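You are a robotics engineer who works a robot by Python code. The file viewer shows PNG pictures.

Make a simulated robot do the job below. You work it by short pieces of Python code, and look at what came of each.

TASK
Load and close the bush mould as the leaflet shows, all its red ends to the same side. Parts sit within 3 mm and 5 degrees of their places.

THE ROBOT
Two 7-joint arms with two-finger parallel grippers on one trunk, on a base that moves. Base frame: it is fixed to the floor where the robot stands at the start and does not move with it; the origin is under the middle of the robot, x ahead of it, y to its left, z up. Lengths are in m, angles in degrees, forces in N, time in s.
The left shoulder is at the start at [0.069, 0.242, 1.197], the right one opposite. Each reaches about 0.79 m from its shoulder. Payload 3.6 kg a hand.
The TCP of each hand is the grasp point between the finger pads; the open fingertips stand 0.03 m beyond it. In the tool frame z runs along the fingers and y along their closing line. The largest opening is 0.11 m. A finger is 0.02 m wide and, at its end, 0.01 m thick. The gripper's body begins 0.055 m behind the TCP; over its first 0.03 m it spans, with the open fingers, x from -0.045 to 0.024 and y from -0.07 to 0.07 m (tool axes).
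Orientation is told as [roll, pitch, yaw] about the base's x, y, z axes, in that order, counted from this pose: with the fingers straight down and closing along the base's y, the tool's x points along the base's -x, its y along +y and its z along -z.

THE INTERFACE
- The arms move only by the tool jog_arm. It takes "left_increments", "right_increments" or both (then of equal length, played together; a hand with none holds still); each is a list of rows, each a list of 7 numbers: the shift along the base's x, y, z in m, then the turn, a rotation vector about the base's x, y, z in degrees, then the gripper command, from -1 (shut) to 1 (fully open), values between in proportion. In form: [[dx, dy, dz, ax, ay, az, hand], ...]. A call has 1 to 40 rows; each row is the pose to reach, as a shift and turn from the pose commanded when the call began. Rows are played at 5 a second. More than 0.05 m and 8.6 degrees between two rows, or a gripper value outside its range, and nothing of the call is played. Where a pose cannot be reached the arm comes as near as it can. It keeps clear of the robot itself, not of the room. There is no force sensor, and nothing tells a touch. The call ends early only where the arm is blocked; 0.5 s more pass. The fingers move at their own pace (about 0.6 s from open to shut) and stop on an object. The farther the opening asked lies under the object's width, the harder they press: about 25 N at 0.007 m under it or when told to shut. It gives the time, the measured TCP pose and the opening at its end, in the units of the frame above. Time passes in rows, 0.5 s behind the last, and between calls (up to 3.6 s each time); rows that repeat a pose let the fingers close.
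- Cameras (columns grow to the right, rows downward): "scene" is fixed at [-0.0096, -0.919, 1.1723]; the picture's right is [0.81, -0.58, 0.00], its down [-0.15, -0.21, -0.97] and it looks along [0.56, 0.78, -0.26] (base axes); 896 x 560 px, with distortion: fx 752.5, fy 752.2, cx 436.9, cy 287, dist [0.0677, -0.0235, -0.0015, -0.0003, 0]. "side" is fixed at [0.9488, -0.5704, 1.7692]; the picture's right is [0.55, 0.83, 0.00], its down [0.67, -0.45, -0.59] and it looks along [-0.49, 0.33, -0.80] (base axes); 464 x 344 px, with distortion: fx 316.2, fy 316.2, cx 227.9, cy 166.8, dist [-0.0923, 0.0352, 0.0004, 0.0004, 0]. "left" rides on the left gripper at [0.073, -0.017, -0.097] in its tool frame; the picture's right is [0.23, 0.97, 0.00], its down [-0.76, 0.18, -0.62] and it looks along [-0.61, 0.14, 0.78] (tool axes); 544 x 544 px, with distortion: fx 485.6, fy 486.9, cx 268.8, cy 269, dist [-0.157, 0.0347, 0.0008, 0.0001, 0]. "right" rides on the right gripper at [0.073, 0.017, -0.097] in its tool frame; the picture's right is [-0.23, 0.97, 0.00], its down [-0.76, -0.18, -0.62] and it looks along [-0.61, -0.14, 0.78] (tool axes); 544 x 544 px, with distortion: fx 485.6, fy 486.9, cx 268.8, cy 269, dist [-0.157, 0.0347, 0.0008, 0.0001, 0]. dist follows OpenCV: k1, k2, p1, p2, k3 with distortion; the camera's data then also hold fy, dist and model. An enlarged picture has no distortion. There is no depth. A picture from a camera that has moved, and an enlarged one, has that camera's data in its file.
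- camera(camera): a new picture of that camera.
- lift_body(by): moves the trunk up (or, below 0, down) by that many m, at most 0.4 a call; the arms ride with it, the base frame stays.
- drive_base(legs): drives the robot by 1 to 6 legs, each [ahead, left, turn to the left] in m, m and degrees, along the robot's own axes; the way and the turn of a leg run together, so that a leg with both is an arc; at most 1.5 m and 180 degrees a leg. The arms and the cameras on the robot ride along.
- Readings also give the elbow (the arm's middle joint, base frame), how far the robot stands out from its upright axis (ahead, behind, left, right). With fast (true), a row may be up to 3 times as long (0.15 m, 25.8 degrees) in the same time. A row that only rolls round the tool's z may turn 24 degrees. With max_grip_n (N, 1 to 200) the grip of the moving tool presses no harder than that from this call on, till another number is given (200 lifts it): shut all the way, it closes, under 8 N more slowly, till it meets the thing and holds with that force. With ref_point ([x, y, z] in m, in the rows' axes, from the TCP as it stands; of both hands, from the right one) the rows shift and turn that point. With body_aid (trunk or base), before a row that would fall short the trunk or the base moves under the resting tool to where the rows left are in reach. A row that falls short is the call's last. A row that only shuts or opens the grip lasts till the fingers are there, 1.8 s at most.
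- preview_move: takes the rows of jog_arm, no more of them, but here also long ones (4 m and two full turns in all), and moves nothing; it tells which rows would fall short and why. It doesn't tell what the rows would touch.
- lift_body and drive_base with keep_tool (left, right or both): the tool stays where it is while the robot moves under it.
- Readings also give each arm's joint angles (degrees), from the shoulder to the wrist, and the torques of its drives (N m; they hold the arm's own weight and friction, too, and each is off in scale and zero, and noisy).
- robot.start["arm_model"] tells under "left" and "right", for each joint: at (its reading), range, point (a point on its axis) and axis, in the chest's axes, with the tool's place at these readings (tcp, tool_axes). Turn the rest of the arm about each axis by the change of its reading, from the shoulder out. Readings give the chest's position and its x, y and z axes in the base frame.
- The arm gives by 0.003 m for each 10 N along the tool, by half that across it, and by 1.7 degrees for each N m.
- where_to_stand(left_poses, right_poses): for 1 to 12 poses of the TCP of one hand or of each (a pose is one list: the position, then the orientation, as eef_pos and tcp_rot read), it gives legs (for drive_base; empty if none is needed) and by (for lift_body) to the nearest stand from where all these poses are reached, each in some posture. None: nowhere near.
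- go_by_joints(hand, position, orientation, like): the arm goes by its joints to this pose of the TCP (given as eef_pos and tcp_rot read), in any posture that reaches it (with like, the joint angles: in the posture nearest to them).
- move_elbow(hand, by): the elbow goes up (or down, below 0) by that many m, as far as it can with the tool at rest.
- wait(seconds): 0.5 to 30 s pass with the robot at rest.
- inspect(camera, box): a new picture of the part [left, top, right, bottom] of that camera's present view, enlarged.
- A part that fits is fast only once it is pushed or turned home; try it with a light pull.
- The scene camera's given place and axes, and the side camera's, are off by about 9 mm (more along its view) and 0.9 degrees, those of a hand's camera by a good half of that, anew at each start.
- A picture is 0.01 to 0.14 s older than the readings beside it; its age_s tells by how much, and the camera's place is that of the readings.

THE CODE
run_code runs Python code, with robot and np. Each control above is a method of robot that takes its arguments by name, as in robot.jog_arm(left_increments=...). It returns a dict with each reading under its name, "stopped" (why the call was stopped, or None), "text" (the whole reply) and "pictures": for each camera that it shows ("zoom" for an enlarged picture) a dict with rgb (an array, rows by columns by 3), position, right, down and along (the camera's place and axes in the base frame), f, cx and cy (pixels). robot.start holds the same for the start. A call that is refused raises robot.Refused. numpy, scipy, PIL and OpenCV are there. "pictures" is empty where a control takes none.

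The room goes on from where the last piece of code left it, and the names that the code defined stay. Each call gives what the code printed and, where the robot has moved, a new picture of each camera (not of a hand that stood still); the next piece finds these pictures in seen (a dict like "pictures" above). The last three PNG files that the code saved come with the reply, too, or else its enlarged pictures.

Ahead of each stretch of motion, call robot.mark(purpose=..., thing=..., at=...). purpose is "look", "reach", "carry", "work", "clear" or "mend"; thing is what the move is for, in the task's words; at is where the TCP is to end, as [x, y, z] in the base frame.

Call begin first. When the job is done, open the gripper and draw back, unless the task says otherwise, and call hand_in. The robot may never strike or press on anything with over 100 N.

Request:
begin()

```text
The code runs in /workdir/runs/start0.
time: 0.0
left_eef_pos: [0.2845, 0.0221, 1.1983]
left_tcp_rot: [0.0, 0.0, 0.0]
left_width: 0.1102
left_joint angles: [145.6, 17.8, -96.0, 117.4, 163.8, -94.9, 121.2]
left_joint torques: [11.18, 3.58, 4.52, -4.14, 0.03, 0.01, 0.01]
left_elbow: [0.2763, 0.3094, 1.4226]
right_eef_pos: [0.2339, -0.5573, 1.123]
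right_tcp_rot: [-0.1, -0.1, 0.1]
right_width: 0.1095
right_joint angles: [96.2, 11.0, 66.5, 114.4, 21.8, 147.0, -6.2]
right_joint torques: [8.99, -0.68, -6.49, -1.11, 0.07, 0.08, -0.05]
right_elbow: [0.3691, -0.3296, 1.2024]
trunk travel left (down, up): [-0.313, 0.45]
robot x, y, heading: [-0.0005, 0.0012, 0.2]
stands out: [0.44, 0.27, 0.367, 0.627]
chest position: [0.0498, 0.0001, 1.2004]
chest axes: [[0.9906, 0.0, -0.1364], [0.0, 1.0, 0.0002], [0.1364, -0.0001, 0.9906]]
at 0 s; pictures: scene, right, left, side
```

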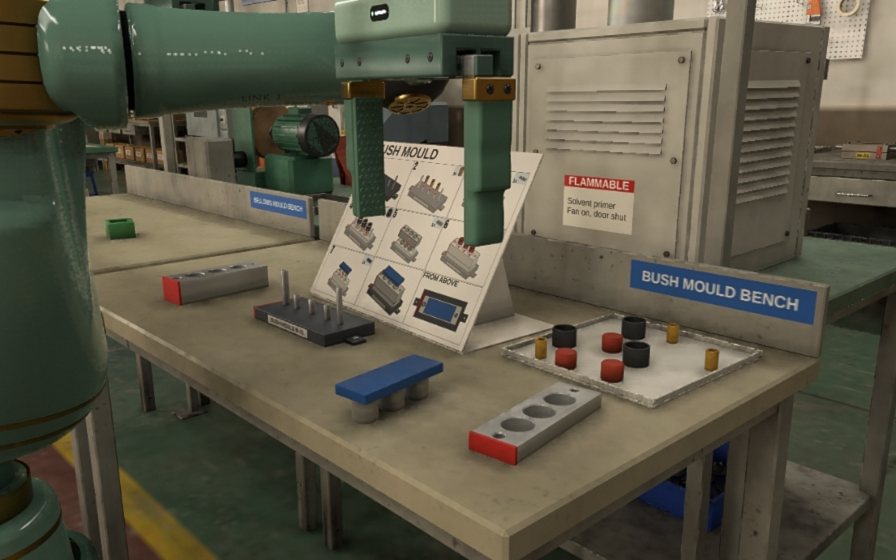

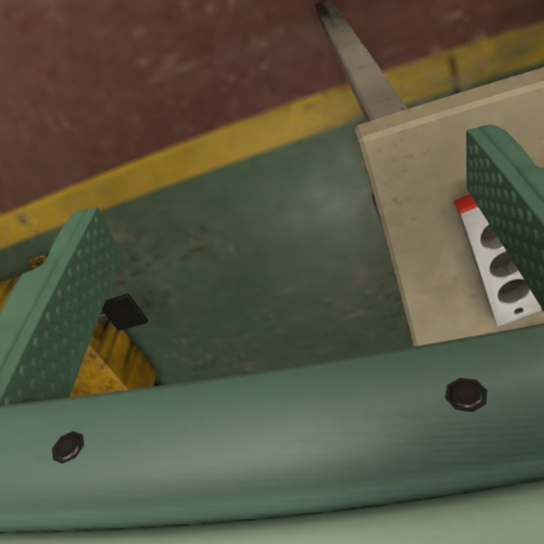

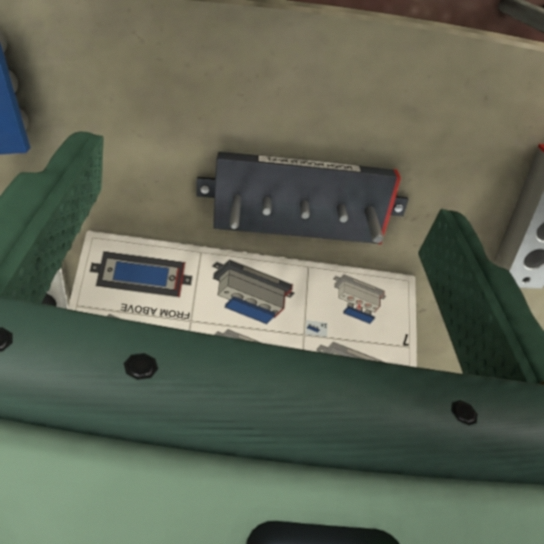

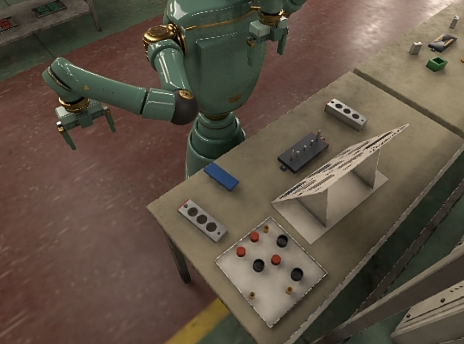

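```python
from PIL import Image
import json
print({k:(v if k not in('pictures',) else None) for k,v in robot.start.items() if k not in ('text',)})
for c,p in robot.start['pictures'].items():
    print(c,{k:v for k,v in p.items() if k!='rgb'})
r=robot.inspect(camera='scene',box=[305,130,555,360])
print(r['text'])
Image.fromarray(r['pictures']['zoom']['rgb']).save('leaf.png')
print({k:v for k,v in r['pictures']['zoom'].items() if k!='rgb'}, r['pictures']['zoom']['rgb'].shape)
```

```text
{'stopped': None, 'time': 0.0, 'left_eef_pos': [0.2845, 0.0221, 1.1983], 'left_tcp_rot': [0.0, 0.0, 0.0], 'left_width': 0.1102, 'left_joint angles': [145.6, 17.8, -96.0, 117.4, 163.8, -94.9, 121.2], 'left_joint torques': [11.18, 3.58, 4.52, -4.14, 0.03, 0.01, 0.01], 'left_elbow': [0.2763, 0.3094, 1.4226], 'right_eef_pos': [0.2339, -0.5573, 1.123], 'right_tcp_rot': [-0.1, -0.1, 0.1], 'right_width': 0.1095, 'right_joint angles': [96.2, 11.0, 66.5, 114.4, 21.8, 147.0, -6.2], 'right_joint torques': [8.99, -0.68, -6.49, -1.11, 0.07, 0.08, -0.05], 'right_elbow': [0.3691, -0.3296, 1.2024], 'trunk travel left (down, up)': [-0.313, 0.45], 'robot x, y, heading': [-0.0005, 0.0012, 0.2], 'stands out': [0.44, 0.27, 0.367, 0.627], 'chest position': [0.0498, 0.0001, 1.2004], 'chest axes': [[0.9906, 0.0, -0.1364], [0.0, 1.0, 0.0002], [0.1364, -0.0001, 0.9906]], 'pictures': None, 'arm_model': {'left': {'at': [145.64, 17.79, -96.0, 117.38, 163.82, -94.85, 121.18], 'range': [[-66.0, 170.0], [-23.0, 147.0], [-147.0, 147.0], [2.0, 144.0], [-164.0, 164.0], [-164.0, 164.0], [-172.0, 172.0]], 'point': [[0.0194, 0.1739, 0.0002], [0.0194, 0.2419, 0.0002], [0.0697, 0.2705, 0.0738], [0.1945, 0.3096, 0.2511], [0.2102, 0.2144, 0.2564], [0.2066, 0.0222, 0.219], [0.2141, 0.0222, 0.1645]], 'axis': [[0.0, -1.0, 0.0001], [-0.8258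, 0.0001, 0.564], [-0.5371, -0.3056, -0.7862], [0.8032, 0.0995, -0.5873], [0.0182, 0.9814, 0.1911], [-0.8025, 0.4478, 0.3942], [-0.1367, -0.0001, 0.9906]], 'slides': [False, False, False, False, False, False, False], 'tcp': [0.2326, 0.0222, 0.0307], 'tool_axes': [[-0.9906, -0.0006, -0.1366], [-0.0006, 1.0, 0.0], [0.1367, 0.0001, -0.9906]]}, 'right': {'at': [96.2, 11.0, 66.51, 114.43, 21.84, 147.0, -6.19], 'range': [[-66.0, 170.0], [-23.0, 147.0], [-147.0, 147.0], [2.0, 144.0], [-164.0, 164.0], [-164.0, 164.0], [-172.0, 172.0]], 'point': [[0.0194, -0.1735, 0.0002], [0.0194, -0.2415, 0.0002], [0.1108, -0.2594, 0.0102], [0.3175, -0.3273, 0.0445], [0.2854, -0.4115, 0.0794], [0.1677, -0.5566, 0.1381], [0.1752, -0.5566, 0.0836]], 'axis': [[0.0, -1.0, 0.0001], [0.1084, -0.0002, -0.9941], [0.9758, -0.1908, 0.1064], [0.0238, -0.3915, -0.9199], [-0.6013, -0.7407, 0.2997], [-0.0244, -0.861, -0.508], [0.1364, -0.0003, -0.9907]], 'slides': [False, False, False, False, False, False, False], 'tcp': [0.1936, -0.5566, -0.0501], 'tool_axes': [[-0.9907, 0.0001, -0.1364], [0.0001, 1.0, -0.0003], [0.1364, -0.0003, -0.9907]]}}}
scene {'position': array([-0.0096, -0.919 ,  1.1723]), 'right': array([ 0.8114, -0.5844,  0.    ]), 'down': array([-0.1508, -0.2093, -0.9661]), 'along': array([ 0.5646,  0.784 , -0.258 ]), 'f': 752.5, 'cx': 436.9, 'cy': 287.0, 'fy': 752.2, 'dist': array([ 0.0677, -0.0235, -0.0015, -0.0003,  0.    ]), 'model': 'radial', 'age_s': 0.061}
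right {'position': array([ 0.1627, -0.5394,  1.2197]), 'right': array([0.2278, 0.9737, 0.001 ]), 'down': array([ 0.7612, -0.1787,  0.6234]), 'along': array([ 0.6072, -0.1412, -0.7819]), 'f': 485.6, 'cx': 268.8, 'cy': 269.0, 'fy': 486.9, 'dist': array([-1.57e-01,  3.47e-02,  8.00e-04,  1.00e-04,  0.00e+00]), 'model': 'radial', 'age_s': 0.026}
left {'position': array([0.2106, 0.0057, 1.2942]), 'right': array([-0.2282,  0.9736,  0.0012]), 'down': array([0.7627, 0.1779, 0.6218]), 'along': array([ 0.6052,  0.1429, -0.7832]), 'f': 485.6, 'cx': 268.8, 'cy': 269.0, 'fy': 486.9, 'dist': array([-1.57e-01,  3.47e-02,  8.00e-04,  1.00e-04,  0.00e+00]), 'model': 'radial', 'age_s': 0.027}
side {'position': array([ 0.9488, -0.5704,  1.7692]), 'right': array([0.5546, 0.8321, 0.    ]), 'down': array([ 0.6697, -0.4464, -0.5935]), 'along': array([-0.4938,  0.3292, -0.8049]), 'f': 316.2, 'cx': 227.9, 'cy': 166.8, 'fy': 316.2, 'dist': array([-0.0923,  0.0352,  0.0004,  0.0004,  0.    ]), 'model': 'radial', 'age_s': 0.115}
2.46 times; it has an f, cx and cy of its own
{'position': array([-0.0096, -0.919 ,  1.1723]), 'right': array([ 0.8114, -0.5844,  0.    ]), 'down': array([-0.1508, -0.2093, -0.9661]), 'along': array([ 0.5646,  0.784 , -0.258 ]), 'f': 1847.4, 'cx': 464.7, 'cy': 383.9, 'age_s': 0.061} (563, 896, 3)
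at 0 s; pictures: leaf.png
```

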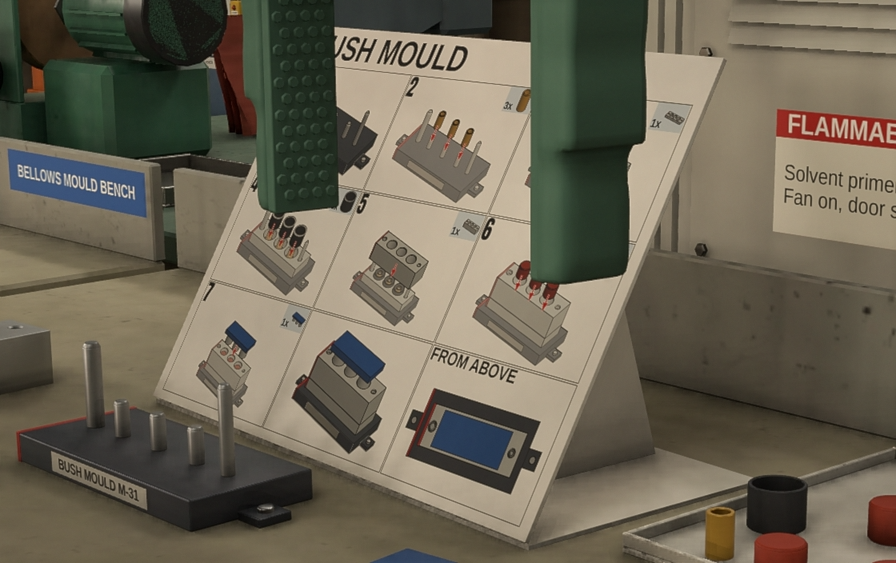

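```python
def zoom(cam,box,name=None):
    r=robot.inspect(camera=cam,box=box)
    p=r['pictures']['zoom']
    if name: Image.fromarray(p['rgb']).save(name)
    return p
z1=zoom('scene',[380,140,530,234],'a.png')
z2=zoom('scene',[330,205,480,299],'b.png')
z3=zoom('scene',[320,250,480,350],'c.png')
```

```text
at 0 s; pictures: a.png, b.png, c.png
```

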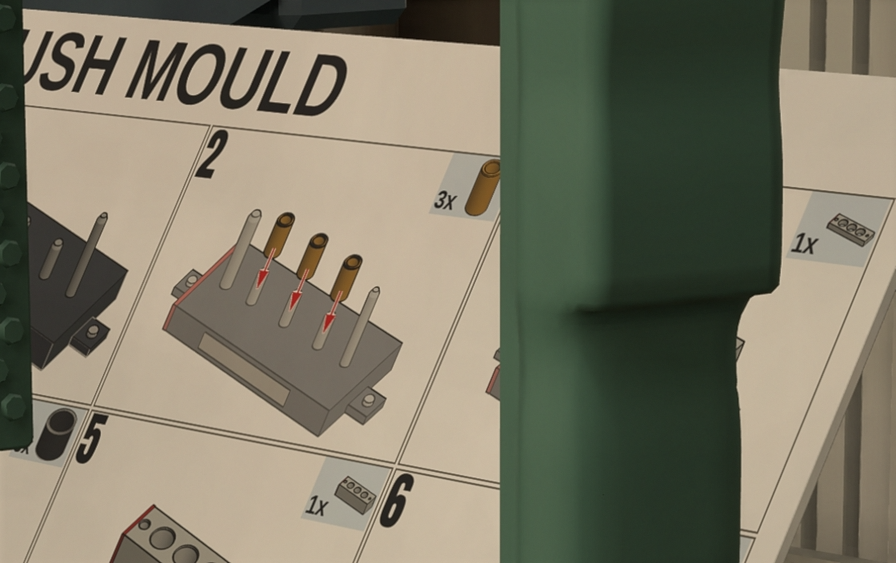

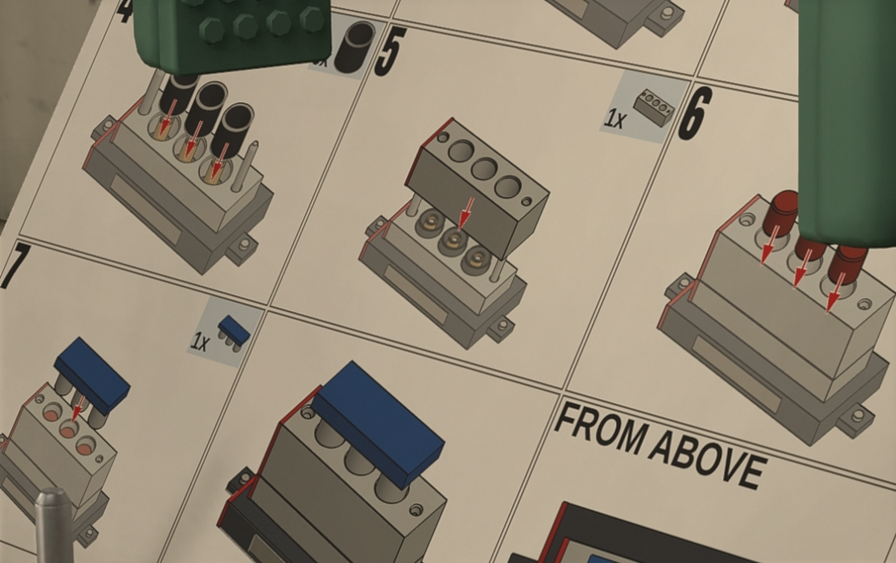

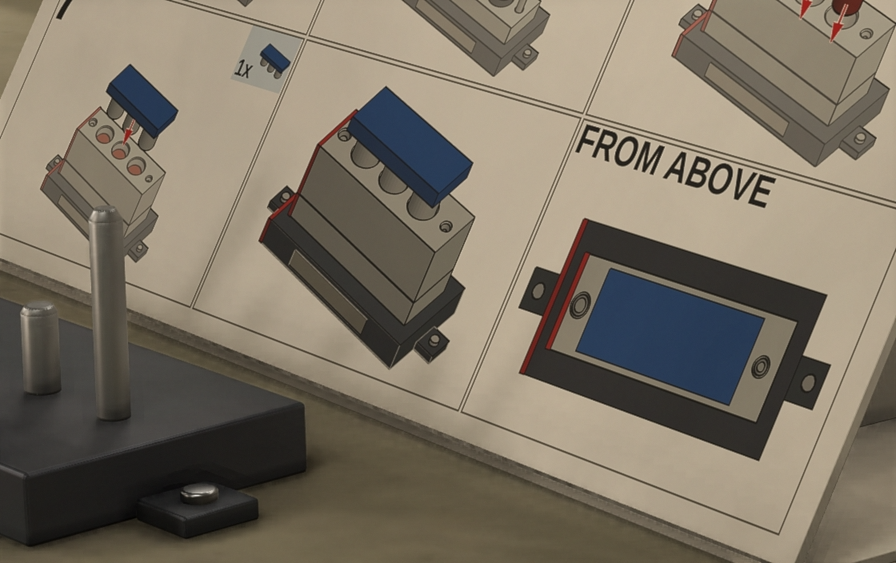

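```python
zb=zoom('scene',[240,255,390,350],'a.png')
zp=zoom('scene',[150,235,300,330],'b.png')
zt=zoom('scene',[495,300,775,420],'c.png')
```

```text
at 0 s; pictures: a.png, b.png, c.png
```

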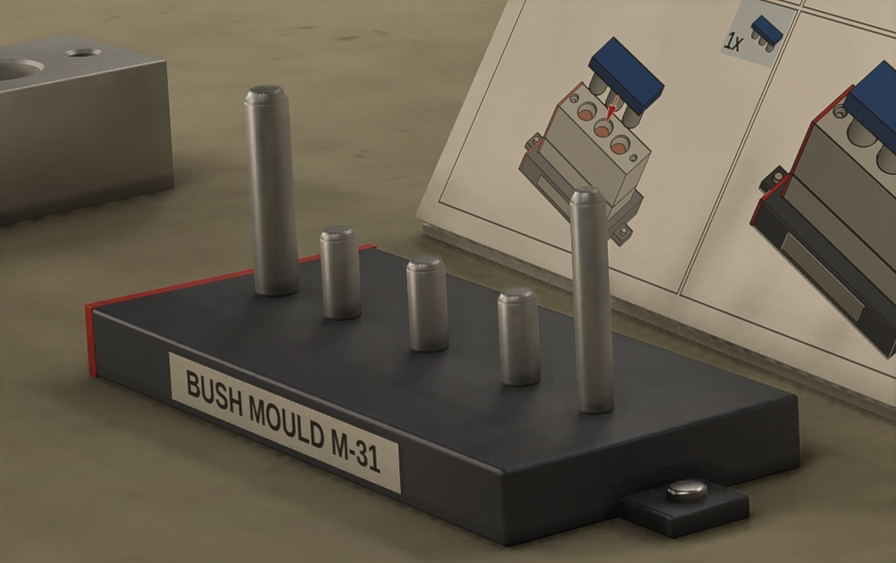

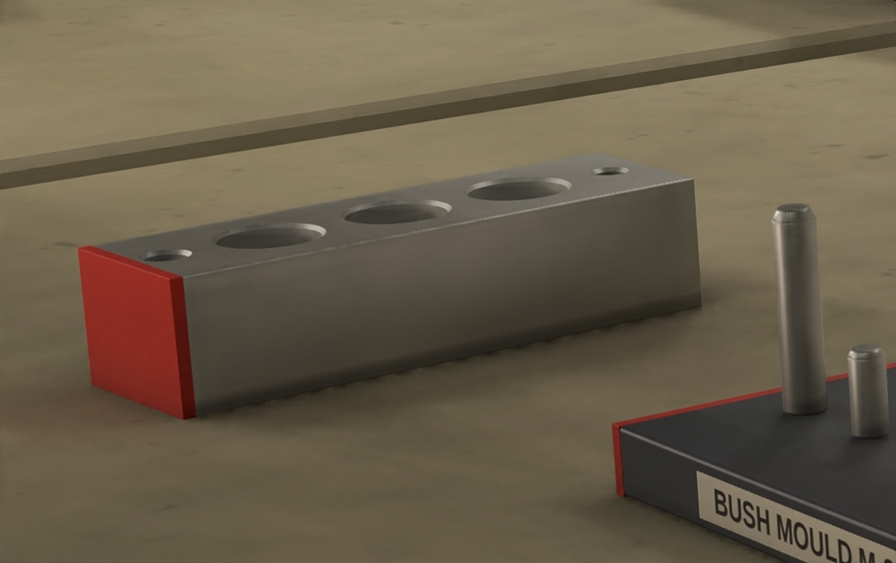

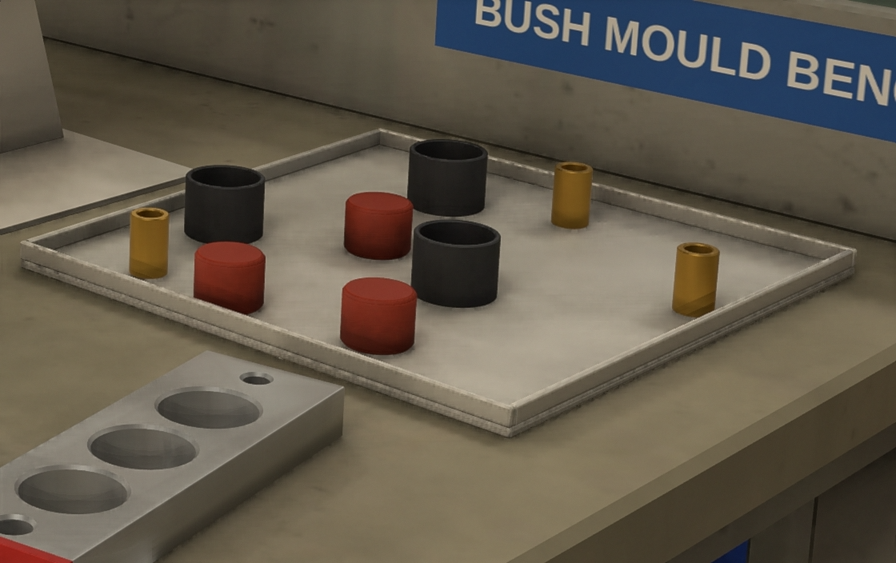

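```python
zr=zoom('scene',[315,340,465,435],'a.png')
zq=zoom('scene',[460,372,610,467],'b.png')
zs=zoom('side',[140,60,420,340],'c.png')
```

```text
at 0 s; pictures: a.png, b.png, c.png
```

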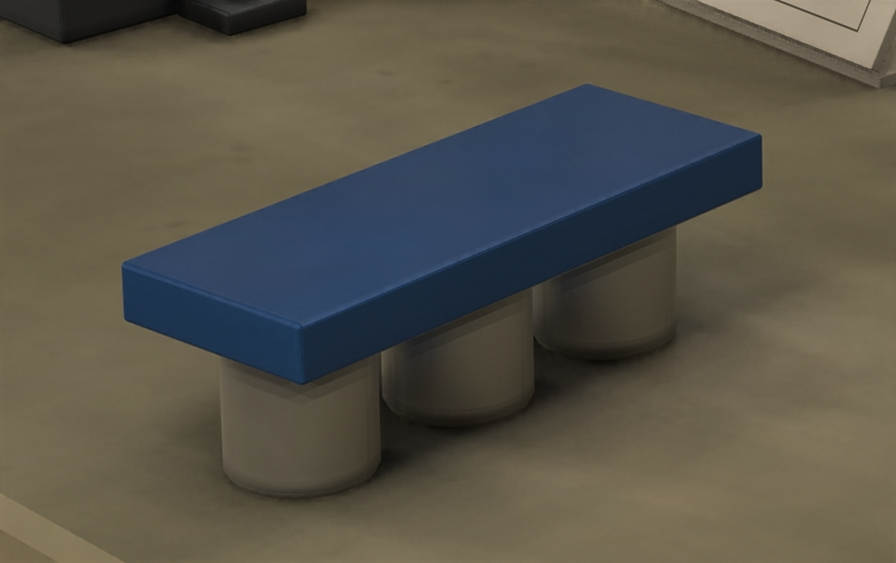

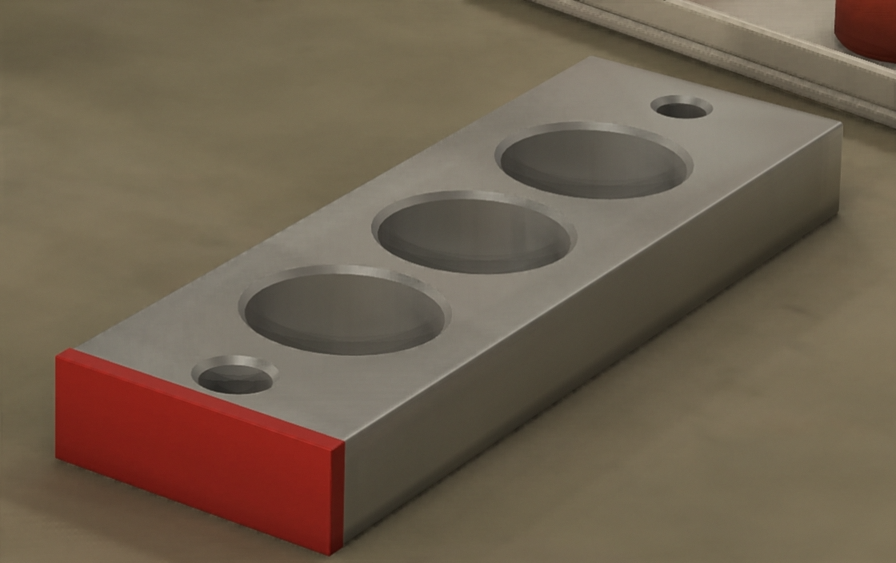

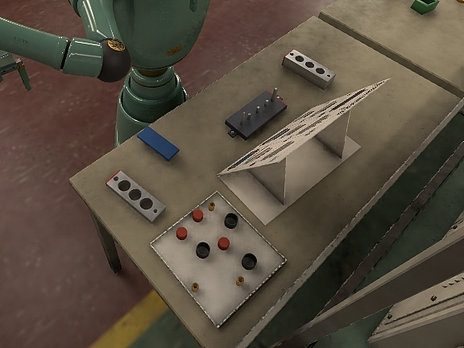

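```python
import cv2, pickle, os
from scipy.spatial.transform import Rotation as Rot
from scipy.optimize import least_squares
np.set_printoptions(precision=4,suppress=True,linewidth=160)
def ray(p,u,v):
    if 'dist' in p and p.get('dist') is not None:
        K=np.array([[p['f'],0,p['cx']],[0,p.get('fy',p['f']),p['cy']],[0,0,1.]])
        x,y=cv2.undistortPointsIter(np.array([[[u,v]]],float),K,np.array(p['dist'],float),None,None,(cv2.TERM_CRITERIA_COUNT|cv2.TERM_CRITERIA_EPS,100,1e-10))[0,0]
    else:
        x,y=(u-p['cx'])/p['f'],(v-p['cy'])/p['f']
    d=x*np.array(p['right'])+y*np.array(p['down'])+np.array(p['along'])
    return np.array(p['position'],float),d/np.linalg.norm(d)
def onz(p,u,v,z):
    o,d=ray(p,u,v); return o+d*(z-o[2])/d[2]
def tri(obs):
    A=np.zeros((3,3));b=np.zeros(3);rs=[]
    for p,u,v in obs:
        o,d=ray(p,u,v);M=np.eye(3)-np.outer(d,d);A+=M;b+=M@o;rs.append((o,M))
    X=np.linalg.solve(A,b)
    return X,[round(float(np.linalg.norm(M@(X-o))),4) for o,M in rs]
zl=zoom('left',[190,95,420,325],'a.png')
zrr=zoom('right',[400,180,544,324],'b.png')
zs1=zoom('side',[265,120,345,180],'c.png')
for z in (zl,zrr,zs1): print({k:v for k,v in z.items() if k!='rgb'},z['rgb'].shape)
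```

```text
{'position': array([0.2106, 0.0057, 1.2942]), 'right': array([-0.2282,  0.9736,  0.0012]), 'down': array([0.7627, 0.1779, 0.6218]), 'along': array([ 0.6052,  0.1429, -0.7832]), 'f': 1110.8, 'cx': 184.9, 'cy': 413.0, 'age_s': 0.027} (544, 544, 3)
{'position': array([ 0.1627, -0.5394,  1.2197]), 'right': array([0.2278, 0.9737, 0.001 ]), 'down': array([ 0.7612, -0.1787,  0.6234]), 'along': array([ 0.6072, -0.1412, -0.7819]), 'f': 1660.2, 'cx': -454.0, 'cy': 334.2, 'age_s': 0.026} (544, 544, 3)
{'position': array([ 0.9488, -0.5704,  1.7692]), 'right': array([0.5546, 0.8321, 0.    ]), 'down': array([ 0.6697, -0.4464, -0.5935]), 'along': array([-0.4938,  0.3292, -0.8049]), 'f': 1797.8, 'cx': -211.2, 'cy': 270.8, 'age_s': 0.115} (348, 464, 3)
at 0 s; pictures: a.png, b.png, c.png
```

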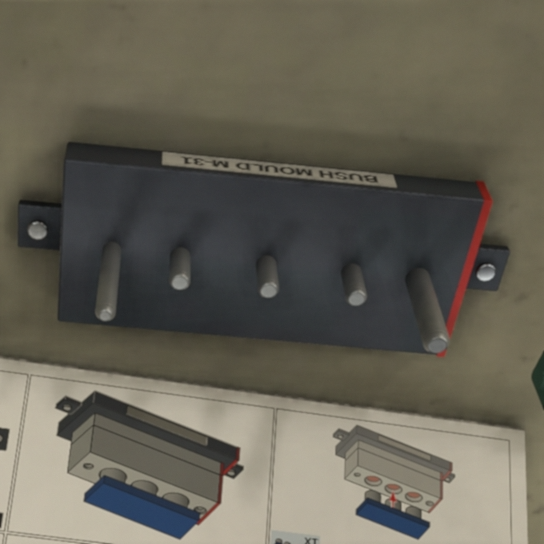

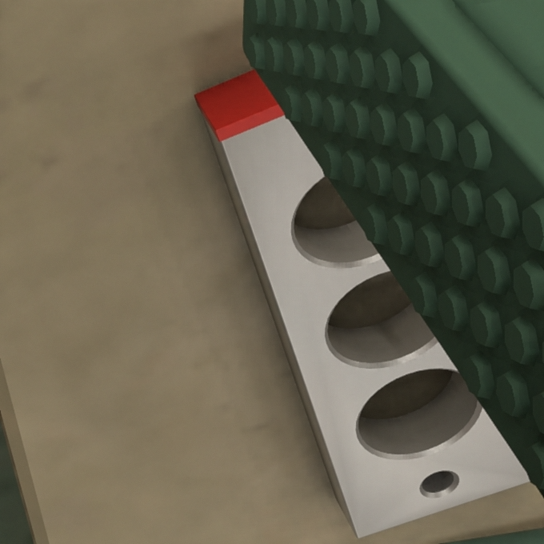

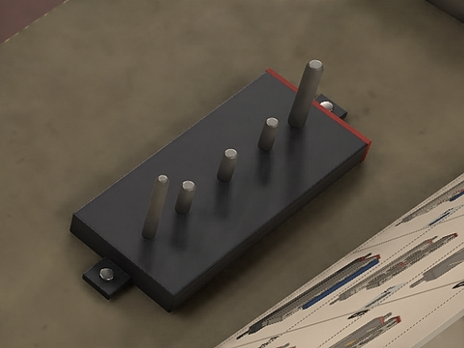

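```python
pts={'gL':[(zb,266,91),(zl,436,344),(zs1,316,64)],
'c1':[(zb,338,231),(zl,357,298),(zs1,272,121)],
'c2':[(zb,425,262),(zl,269,290),(zs1,231,153)],
'c3':[(zb,517,293),(zl,180,282),(zs1,189,185)],
'gR':[(zb,585,190),(zl,105,314),(zs1,163,178)],
'boltR':[(zb,687,487),(zl,37,230),(zs1,106,273)],
'cornerNR':[(zb,503,472),(zl,64,158),(zs1,73,215)],
'cornerFR':[(zb,797,394),(zl,58,320),(zs1,172,297)],
'cornerNL':[(zb,86,305),(zl,493,201),(zs1,268,69)],
'cornerFL':[(zb,373,244),(zl,445,357),(zs1,372,143)],
}
for k,o in pts.items():
    print(k,*tri(o), tri(o[:2])[0],tri([o[0],o[2]])[0],tri(o[1:])[0])
```

```text
gL [0.4663 0.1749 0.8888] [0.0105, 0.0072, 0.0047] [0.4729 0.1813 0.8824] [0.4692 0.1659 0.8938] [0.4603 0.1785 0.8877]
c1 [0.4701 0.1427 0.856 ] [0.0107, 0.0077, 0.005] [0.4769 0.149  0.8496] [0.4728 0.1329 0.8615] [0.464  0.1465 0.8545]
c2 [0.4754 0.1016 0.8555] [0.0103, 0.0076, 0.0049] [0.4819 0.1071 0.8496] [0.478  0.092  0.8613] [0.4695 0.1054 0.8536]
c3 [0.4807 0.0604 0.8555] [0.0101, 0.0076, 0.0049] [0.4869 0.065  0.8501] [0.4831 0.051  0.8616] [0.4748 0.0641 0.8533]
gR [0.4842 0.0278 0.8885] [0.0096, 0.0075, 0.0048] [0.4901 0.0318 0.8838] [0.4865 0.0189 0.8945] [0.4784 0.0314 0.8861]
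boltR [ 0.4889 -0.0094  0.8206] [0.0102, 0.0081, 0.0053] [ 0.4949 -0.0053  0.8156] [ 0.491  -0.019   0.8277] [ 0.4831 -0.0056  0.8174]
cornerNR [ 0.4439 -0.0024  0.831 ] [0.0095, 0.008, 0.0046] [0.4484 0.0015 0.8272] [ 0.4465 -0.0116  0.8377] [0.4384 0.0012 0.8268]
cornerFR [0.5315 0.0083 0.8309] [0.01, 0.0085, 0.005] [0.5377 0.0129 0.8264] [ 0.5334 -0.0018  0.8384] [0.526  0.0123 0.8267]
cornerNL [0.4191 0.1937 0.8323] [0.0106, 0.0082, 0.0047] [0.425  0.2012 0.8261] [0.4223 0.183  0.8376] [0.4131 0.1979 0.83  ]
cornerFL [0.5091 0.2059 0.8311] [0.0114, 0.0085, 0.0047] [0.5167 0.2138 0.8242] [0.512  0.1948 0.8374] [0.5029 0.2105 0.8284]
at 0 s; pictures: none, as the robot has not moved
```

```python
zs2=zoom('side',[212,215,332,305],'a.png')
zs3=zoom('side',[165,155,275,245],'b.png')
zs4=zoom('side',[305,85,385,145],'c.png')
```

```text
at 0 s; pictures: a.png, b.png, c.png
```

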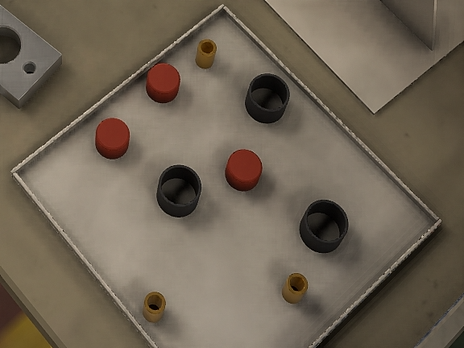

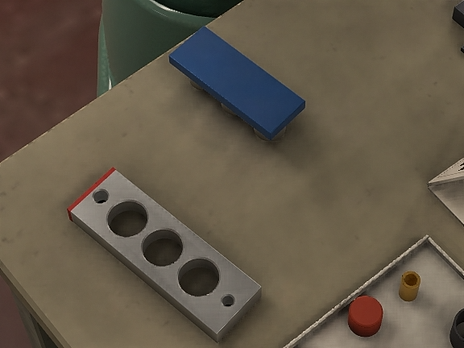

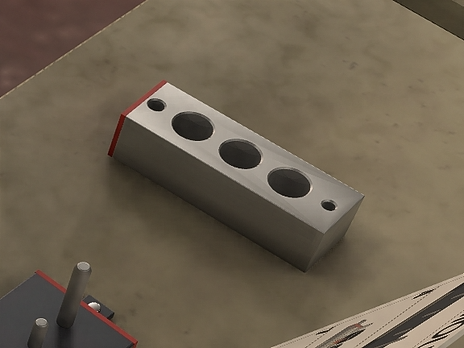

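```python
for z,n in ((zb,'scene'),(zp,'scene'),(zt,'scene'),(zr,'scene'),(zq,'scene'),(zl,'left'),(zrr,'right'),(zs1,'side'),(zs2,'side'),(zs3,'side'),(zs4,'side')): z['cam']=n
pts.update({
'tubeA':[(zt,149,213),(zs2,206,47)],'tubeB':[(zt,572,167),(zs2,297,282)],'tubeC':[(zt,697,248),(zs2,154,301)],
'slvA':[(zt,225,175),(zs2,268,92)],'slvB':[(zt,448,150),(zs2,326,220)],'slvC':[(zt,456,233),(zs2,179,185)],
'slugA':[(zt,230,252),(zs2,163,79)],'slugB':[(zt,378,202),(zs2,244,165)],'slugC':[(zt,379,290),(zs2,112,133)],
'tr1':[(zt,21,243),(zs2,223,6)],'tr2':[(zt,381,129),(zs2,440,222)],'tr4':[(zt,513,408),(zs2,12,172)],
'p_g1':[(zq,235,374),(zs3,101,196)],'p_h1':[(zq,345,310),(zs3,128,218)],'p_h2':[(zq,474,232),(zs3,162,247)],'p_h3':[(zq,594,160),(zs3,198,277),(zrr,419,414)],'p_g2':[(zq,681,107),(zs3,229,300),(zrr,439,484)],
'p_c1':[(zq,843,124),(zs3,218,333),(zrr,358,537)],'p_c2':[(zq,592,56),(zs3,262,287),(zrr,528,483)],'p_c3':[(zq,331,449),(zs3,67,210),(zrr,221,139)],
'r1':[(zr,122,263),(zs3,204,26)],'r2':[(zr,301,326),(zs3,168,56)],'r3':[(zr,762,134),(zs3,270,135)],'r4':[(zr,586,84),(zs3,305,100)],
't_g1':[(zp,167,255),(zs4,156,104)],'t_h1':[(zp,271,236),(zs4,193,126)],'t_h2':[(zp,397,212),(zs4,240,154)],'t_h3':[(zp,519,189),(zs4,290,182)],'t_g2':[(zp,610,171),(zs4,329,205)],
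't_c1':[(zp,694,179),(zs4,324,233)],
})
def camR(p): 
    M=np.array([p['right'],p['down'],p['along']],float).T
    U,_,Vt=np.linalg.svd(M); return U@Vt
def corr(p,c):
    # c: 6-vector in the camera's own frame
    R=camR(p); q=dict(p); R2=R@Rot.from_rotvec(c[3:6]).as_matrix()
    q['position']=np.array(p['position'])+R@c[:3]; q['right'],q['down'],q['along']=R2.T
    return q
def proj(p,X):
    X=np.atleast_2d(X)-p['position']
    x=X@p['right']/(X@p['along']); y=X@p['down']/(X@p['along'])
    if p.get('dist') is not None:
        k1,k2,p1,p2,k3=p['dist']; r2=x*x+y*y; s=1+k1*r2+k2*r2**2+k3*r2**3
        x,y=x*s+2*p1*x*y+p2*(r2+2*x*x), y*s+p1*(r2+2*y*y)+2*p2*x*y
    return np.c_[p['f']*x+p['cx'],p.get('fy',p['f'])*y+p['cy']]
CAMS=['scene','side','left','right']
levels=[['c1','c2','c3'],['gL','gR'],['cornerNR','cornerFR','cornerNL','cornerFL'],['tubeA','tubeB','tubeC'],['slvA','slvB','slvC'],['slugA','slugB','slugC'],['tr1','tr2','tr4'],['p_g1','p_h1','p_h2','p_h3','p_g2','p_c1','p_c2','p_c3'],['r1','r2','r3','r4'],['t_g1','t_h1','t_h2','t_h3','t_g2','t_c1']]
def bundle(pts,levels,extra=None,verbose=True):
    names=list(pts); X0=np.array([tri(pts[n])[0] for n in names])
    def res(v):
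        C={c:v[6*i:6*i+6] for i,c in enumerate(CAMS)}; X=dict(zip(names,v[24:].reshape(-1,3)))
        r=[]; cache={}
        for n in names:
            for p,u,w in pts[n]:
                if id(p) not in cache: cache[id(p)]=corr(p,C[p['cam']])
                r+=list((proj(cache[id(p)],X[n])[0]-[u,w])/p.get('sig',1.2))
        for c in CAMS:
            s=1 if c in('scene','side') else .55
            r+=list(C[c][:3]/(np.array([.005,.005,.008])*s))+list(C[c][3:]/(np.radians(.55)*s))
        for L in levels:
            z=np.array([X[n][2] for n in L]); r+=list((z-z.mean())/.0003)
        if extra: r+=list(extra(X))
        return np.array(r)
    s=least_squares(res,np.r_[np.zeros(24),X0.ravel()],x_scale=.01,loss='soft_l1',f_scale=2)
    C={c:s.x[6*i:6*i+6] for i,c in enumerate(CAMS)}; X=dict(zip(names,s.x[24:].reshape(-1,3)))
    cov=np.linalg.inv(s.jac.T@s.jac); sd=np.sqrt(np.diag(cov))
    if verbose:
        for i,c in enumerate(CAMS): print(c,C[c][:3]*1000,np.degrees(C[c][3:]))
        for i,n in enumerate(names): print(n,X[n],'sd',(sd[24+3*i:27+3*i]*1000).round(1),[ (proj(corr(p,C[p['cam']]),X[n])[0]-[u,w]).round(1).tolist() for p,u,w in pts[n]])
    return C,X
C,X=bundle(pts,levels)
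```

```text
scene [0.5816 6.2754 7.8442] [ 0.4356 -0.6505  0.2891]
side [ 3.0885 -0.7328  8.1302] [-0.018   0.3718 -0.0765]
left [-0.1537  3.3141 -1.6815] [-0.4762 -0.2365 -0.0995]
right [-2.193  -1.3165 -2.9582] [ 0.1562 -0.1768 -0.0868]
gL [0.4674 0.1798 0.8915] sd [3.7 4.3 3.7] [[0.1, -0.5], [0.9, 0.1], [-1.3, 1.2]]
c1 [0.4716 0.1479 0.8586] sd [3.7 4.2 3.8] [[-0.1, -0.1], [0.3, -0.3], [0.0, 1.2]]
c2 [0.4768 0.1065 0.8585] sd [3.6 3.9 3.8] [[0.0, -0.6], [0.2, -0.4], [-0.2, 0.6]]
c3 [0.482  0.0652 0.8586] sd [3.6 3.7 3.8] [[-0.0, -0.2], [0.3, -0.2], [-0.3, 0.7]]
gR [0.4854 0.0325 0.8916] sd [3.5 3.5 3.7] [[0.0, 0.0], [0.4, 0.0], [-0.4, 0.4]]
boltR [ 0.4905 -0.0044  0.824 ] sd [3.5 3.5 4. ] [[-0.3, -0.2], [-0.4, -0.1], [0.4, 0.8]]
cornerNR [0.445  0.0025 0.8349] sd [3.4 3.5 3.9] [[0.2, 0.0], [-0.2, 0.7], [-0.5, -2.0]]
cornerFR [0.5325 0.0135 0.8351] sd [3.7 3.6 3.9] [[0.2, 1.1], [-0.5, 0.0], [1.3, -1.7]]
cornerNL [0.4205 0.1994 0.835 ] sd [3.7 4.5 4. ] [[0.2, 0.3], [-0.4, -0.2], [0.8, -1.1]]
cornerFL [0.5102 0.2109 0.835 ] sd [4.  4.7 4. ] [[-0.4, 0.2], [-0.7, 0.8], [0.2, -0.6]]
tubeA [ 0.6531 -0.2161  0.846 ] sd [3.8 2.8 3.9] [[0.1, -0.0], [0.0, -0.2]]
tubeB [ 0.843 -0.278  0.846] sd [4.7 3.  3.9] [[-0.1, -0.4], [-0.3, 0.2]]
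tubeC [ 0.7944 -0.3751  0.8461] sd [4.3 2.8 3.9] [[-0.1, 0.3], [0.2, 0.1]]
slvA [ 0.7138 -0.1981  0.8459] sd [4.1 2.9 3.9] [[0.0, 0.7], [0.4, -0.1]]
slvB [ 0.8201 -0.229   0.8458] sd [4.6 3.  3.9] [[-0.2, -0.4], [-0.3, 0.3]]
slvC [ 0.7346 -0.3067  0.8458] sd [4.1 2.8 3.9] [[0.2, -0.2], [-0.0, -0.4]]
slugA [ 0.6545 -0.2617  0.8415] sd [3.8 2.8 3.9] [[0.4, 0.5], [0.5, -0.8]]
slugB [ 0.7497 -0.2524  0.8414] sd [4.2 2.9 3.9] [[0.1, -0.1], [-0.0, -0.3]]
slugC [ 0.6696 -0.3253  0.8414] sd [3.8 2.7 3.9] [[-0.1, -0.2], [-0.2, 0.2]]
tr1 [ 0.6231 -0.1714  0.8269] sd [3.8 3.  3.9] [[0.5, -0.4], [-0.2, -1.4]]
tr2 [ 0.8688 -0.1475  0.8271] sd [5.  3.3 3.9] [[0.1, 0.6], [0.3, -0.2]]
tr4 [ 0.6473 -0.4076  0.8271] sd [3.6 2.7 3.9] [[-0.1, 0.2], [0.1, 0.3]]
p_g1 [ 0.4385 -0.3873  0.8343] sd [2.9 2.5 3.9] [[-0.1, 0.1], [0.1, 0.4]]
p_h1 [ 0.47   -0.379   0.8343] sd [3.  2.5 3.9] [[-0.1, -0.2], [-0.4, 0.5]]
p_h2 [ 0.51   -0.3681  0.8344] sd [3.1 2.6 3.9] [[-0.0, 0.2], [0.4, 0.1]]
p_h3 [ 0.5503 -0.3568  0.8343] sd [3.3 2.6 3.9] [[-1.1, 0.3], [1.0, -0.2], [-1.2, 2.0]]
p_g2 [ 0.5823 -0.3478  0.8342] sd [3.4 2.6 3.9] [[-0.5, -0.3], [-0.1, 0.8], [-0.5, 0.3]]
p_c1 [ 0.6015 -0.3714  0.8341] sd [3.5 2.6 3.9] [[-0.7, -1.0], [-0.8, 1.3], [-0.8, 0.2]]
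p_c2 [ 0.5869 -0.3195  0.8344] sd [3.5 2.7 3.9] [[1.8, 0.2], [-1.4, 0.4], [2.8, -2.6]]
p_c3 [ 0.4333 -0.4177  0.8344] sd [2.8 2.5 3.9] [[0.4, 0.3], [0.4, -0.8], [0.3, -0.4]]
r1 [ 0.3445 -0.2218  0.8569] sd [2.8 2.8 3.8] [[0.0, -0.2], [-0.4, -0.4]]
r2 [ 0.3559 -0.2676  0.857 ] sd [2.8 2.6 3.8] [[0.1, 0.1], [0.2, -0.4]]
r3 [ 0.4785 -0.2367  0.857 ] sd [3.2 2.7 3.8] [[0.2, 0.2], [0.4, -1.2]]
r4 [ 0.4668 -0.1913  0.8569] sd [3.2 2.8 3.8] [[-0.1, -0.0], [-0.1, 0.8]]
t_g1 [0.3561 0.374  0.857 ] sd [3.9 5.7 4. ] [[-0.1, 0.3], [0.3, 0.5]]
t_h1 [0.3885 0.38   0.8569] sd [4.  5.7 4. ] [[0.0, -0.1], [-0.0, -0.0]]
t_h2 [0.4292 0.3874 0.8569] sd [4.1 5.8 4. ] [[0.1, 0.2], [0.0, -0.3]]
t_h3 [0.4706 0.3957 0.8569] sd [4.2 5.8 4. ] [[-0.1, -0.2], [-0.1, 0.2]]
t_g2 [0.5026 0.4017 0.8569] sd [4.3 5.9 4. ] [[0.0, 0.3], [0.1, -0.1]]
t_c1 [0.5199 0.3767 0.8568] sd [4.3 5.7 4. ] [[-0.1, -0.6], [-0.3, 0.3]]
at 0 s; pictures: none, as the robot has not moved
```

```python
def cc(p): return corr(p,C[p['cam']])
def zat(p,u,v,xy):
    o,d=ray(cc(p),u,v); t=np.dot(np.array(xy[:2])-o[:2],d[:2])/np.dot(d[:2],d[:2]); return o[2]+t*d[2]
def wid(p,u1,u2,v,Xp):
    q=cc(p); o,d1=ray(q,u1,v); _,d2=ray(q,u2,v)
    a=np.arctan2(d1[1],d1[0])-np.arctan2(d2[1],d2[0]); return abs(a)*np.linalg.norm(Xp[:2]-o[:2])
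print('table at base corner',zat(zb,506,546,X['cornerNR']), 'plate bottom',zat(zq,331,555,X['p_c3']),zat(zq,838,214,X['p_c1']),'thick bottom',zat(zp,702,306,X['t_c1']),'ram plate bottom',zat(zr,302,384,X['r2']))
print('gL dia',wid(zb,250,294,190,X['gL']),'gR',wid(zb,573,611,300,X['gR']),'core',wid(zb,408,447,305,X['c2']))
print('tube',wid(zt,130,168,245,X['tubeA']),wid(zt,674,718,280,X['tubeC']),'slv',wid(zt,413,499,265,X['slvC']),'slug',wid(zt,341,416,318,X['slugC']))
print('plate hole outer',wid(zq,372,577,232,X['p_h2']),'inner',wid(zq,378,571,235,X['p_h2']),'g1',wid(zq,191,279,374,X['p_g1']),wid(zq,198,273,378,X['p_g1']),'g2',wid(zq,650,713,107,X['p_g2']),wid(zq,657,706,110,X['p_g2']))
print('thick hole',wid(zp,342,452,212,X['t_h2']),wid(zp,347,447,213,X['t_h2']))
for a,b in (('c1','c2'),('c2','c3'),('gL','gR'),('gL','c2'),('p_g1','p_g2'),('t_g1','t_g2'),('p_c1','p_c2'),('r1','r2'),('r2','r3'),('cornerNR','cornerFR'),('cornerNR','cornerNL')):
    d=X[a]-X[b]; print(a,b,np.linalg.norm(d[:2]).round(4),np.degrees(np.arctan2(d[1],d[0])).round(2))
zz1=zoom('scene',[520,318,620,381],'a.png'); zz2=zoom('scene',[590,325,690,388],'b.png'); zz3=zoom('scene',[650,315,750,378],'c.png')
```

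```text
table at base corner 0.8163494711057528 plate bottom 0.8156482944987824 0.8154141829526651 thick bottom 0.8157443103773749 ram plate bottom 0.8459449461924241
gL dia 0.011636320893981903 gR 0.00927441811909322 core 0.009961987931673646
tube 0.015449355909180536 0.016083968575496602 slv 0.03314274200096466 slug 0.02763112421029427
plate hole outer 0.03640006472607281 inner 0.0342760617912291 g1 0.014651764998813748 0.012490183819980015 g2 0.011879182769809874 0.009240985477255173
thick hole 0.031828428506208054 0.02893646179983143
c1 c2 0.0417 97.16
c2 c3 0.0416 97.3
gL gR 0.1484 96.96
gL c2 0.0739 97.24
p_g1 p_g2 0.1491 -164.64
t_g1 t_g2 0.149 -169.27
p_c1 p_c2 0.054 -74.31
r1 r2 0.0471 104.05
r2 r3 0.1264 -165.86
cornerNR cornerFR 0.0881 -172.83
cornerNR cornerNL 0.1984 -82.89
at 0 s; pictures: a.png, b.png, c.png
```

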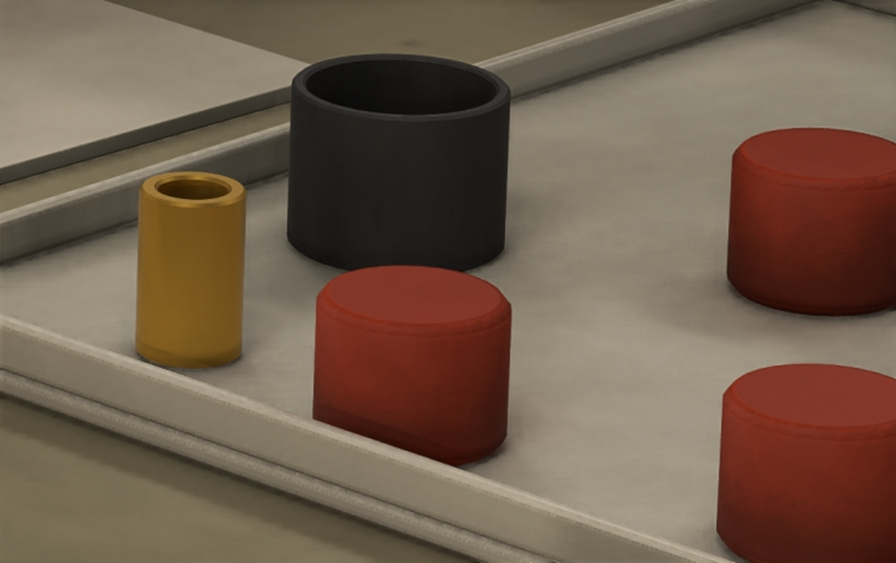

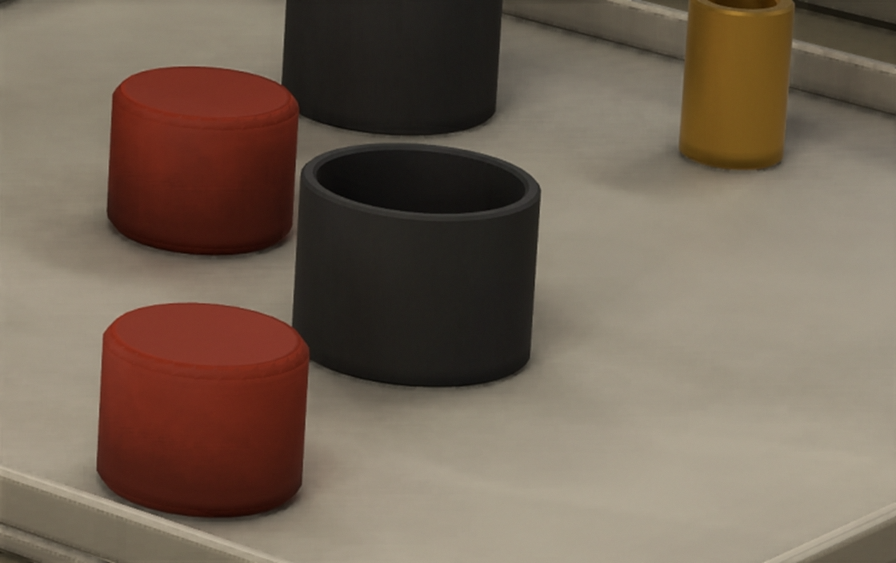

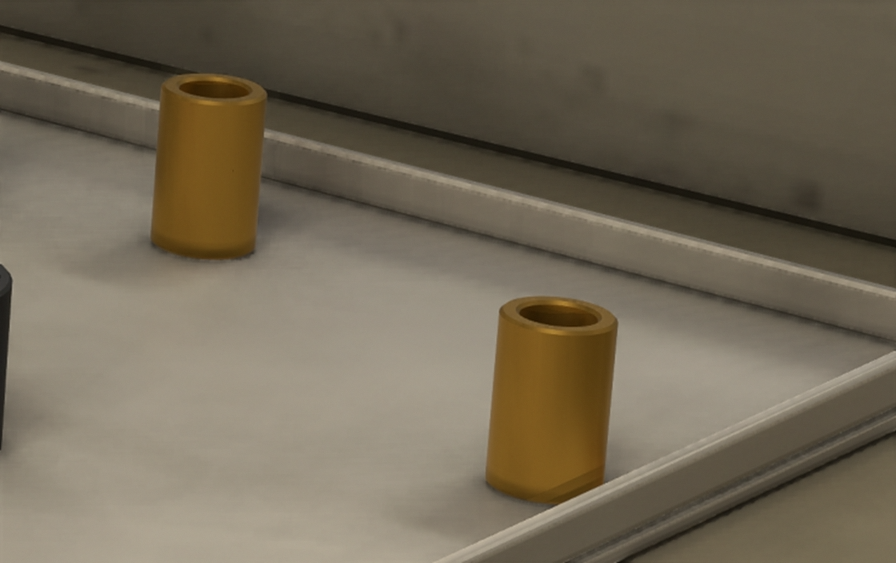

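```python
S0=dict(robot.start['pictures']['scene'],cam='scene'); D0=dict(robot.start['pictures']['side'],cam='side')
ZT=0.8157
for n,(u,v) in dict(front_corner=(508,535),front_left=(103,307),right_back=(819,358),leaf_fr=(465,353),leaf_fl=(311,296),leaf_br=(562,325)).items(): print(n,onz(cc(S0),u,v,ZT))
for n,(u,v) in dict(front_corner=(147,206),front_left=(353,70),leaf_br=(311,244),leaf_bl=(388,179)).items(): print('side',n,onz(cc(D0),u,v,ZT))
print('leaf top right',tri([(cc(S0),543,153),(cc(D0),323,191)]))
print('board', tri([(cc(S0),829,286),(cc(D0),285,343)]))
zt_=0.865
for yaw in (-83,97):
    poses=[[*X[n][:2],zt_,0,0,yaw] for n in ('tubeA','tubeB','tubeC','slvB','slugC')]+[[*X['c1'][:2],0.875,0,0,yaw],[*X['c1'][:2],1.0,0,0,yaw],[*X['c3'][:2],0.875,0,0,yaw],[*X['tubeB'][:2],0.93,0,0,yaw]]
    r=robot.where_to_stand(right_poses=poses); print(yaw,r['text'])
for yaw in (0,):
    poses=[[*X[n][:2],zt_,0,0,yaw] for n in ('tubeA','tubeB','tubeC','slvB','slugC')]+[[*X['c1'][:2],0.875,0,0,-83],[*X['c1'][:2],1.0,0,0,-83],[*X['c3'][:2],0.875,0,0,-83],[*X['tubeB'][:2],0.93,0,0,yaw]]
    r=robot.where_to_stand(right_poses=poses); print(yaw,r['text'])
zoom('scene',[0,200,560,560],'a.png');zoom('side',[100,60,330,230],'b.png')
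```

```text
front_corner [ 0.3522 -0.5024  0.8157]
front_left [0.2427 0.4131 0.8157]
right_back [ 0.9556 -0.4243  0.8157]
leaf_fr [ 0.5899 -0.133   0.8157]
leaf_fl [0.5531 0.2691 0.8157]
leaf_br [ 0.7876 -0.1192  0.8157]
side front_corner [ 0.3545 -0.4952  0.8157]
side front_left [0.2169 0.6785 0.8157]
side leaf_br [ 0.77   -0.1208  0.8157]
side leaf_bl [0.7447 0.2924 0.8157]
leaf top right (array([ 0.7313, -0.1235,  1.0809]), [0.0023, 0.0023])
board (array([ 0.9515, -0.4083,  0.9167]), [0.0173, 0.0173])
-83 legs: [[0.15, -0.15, 0.0], [0.0, 0.0, 60.0]]
by: 0.0
97 legs: [[0.15, -0.15, 0.0], [0.0, 0.0, 60.0]]
by: 0.0
0 legs: [[0.15, -0.15, 0.0], [0.0, 0.0, 60.0]]
by: 0.0
at 0 s; pictures: scene, side, a.png, b.png
```

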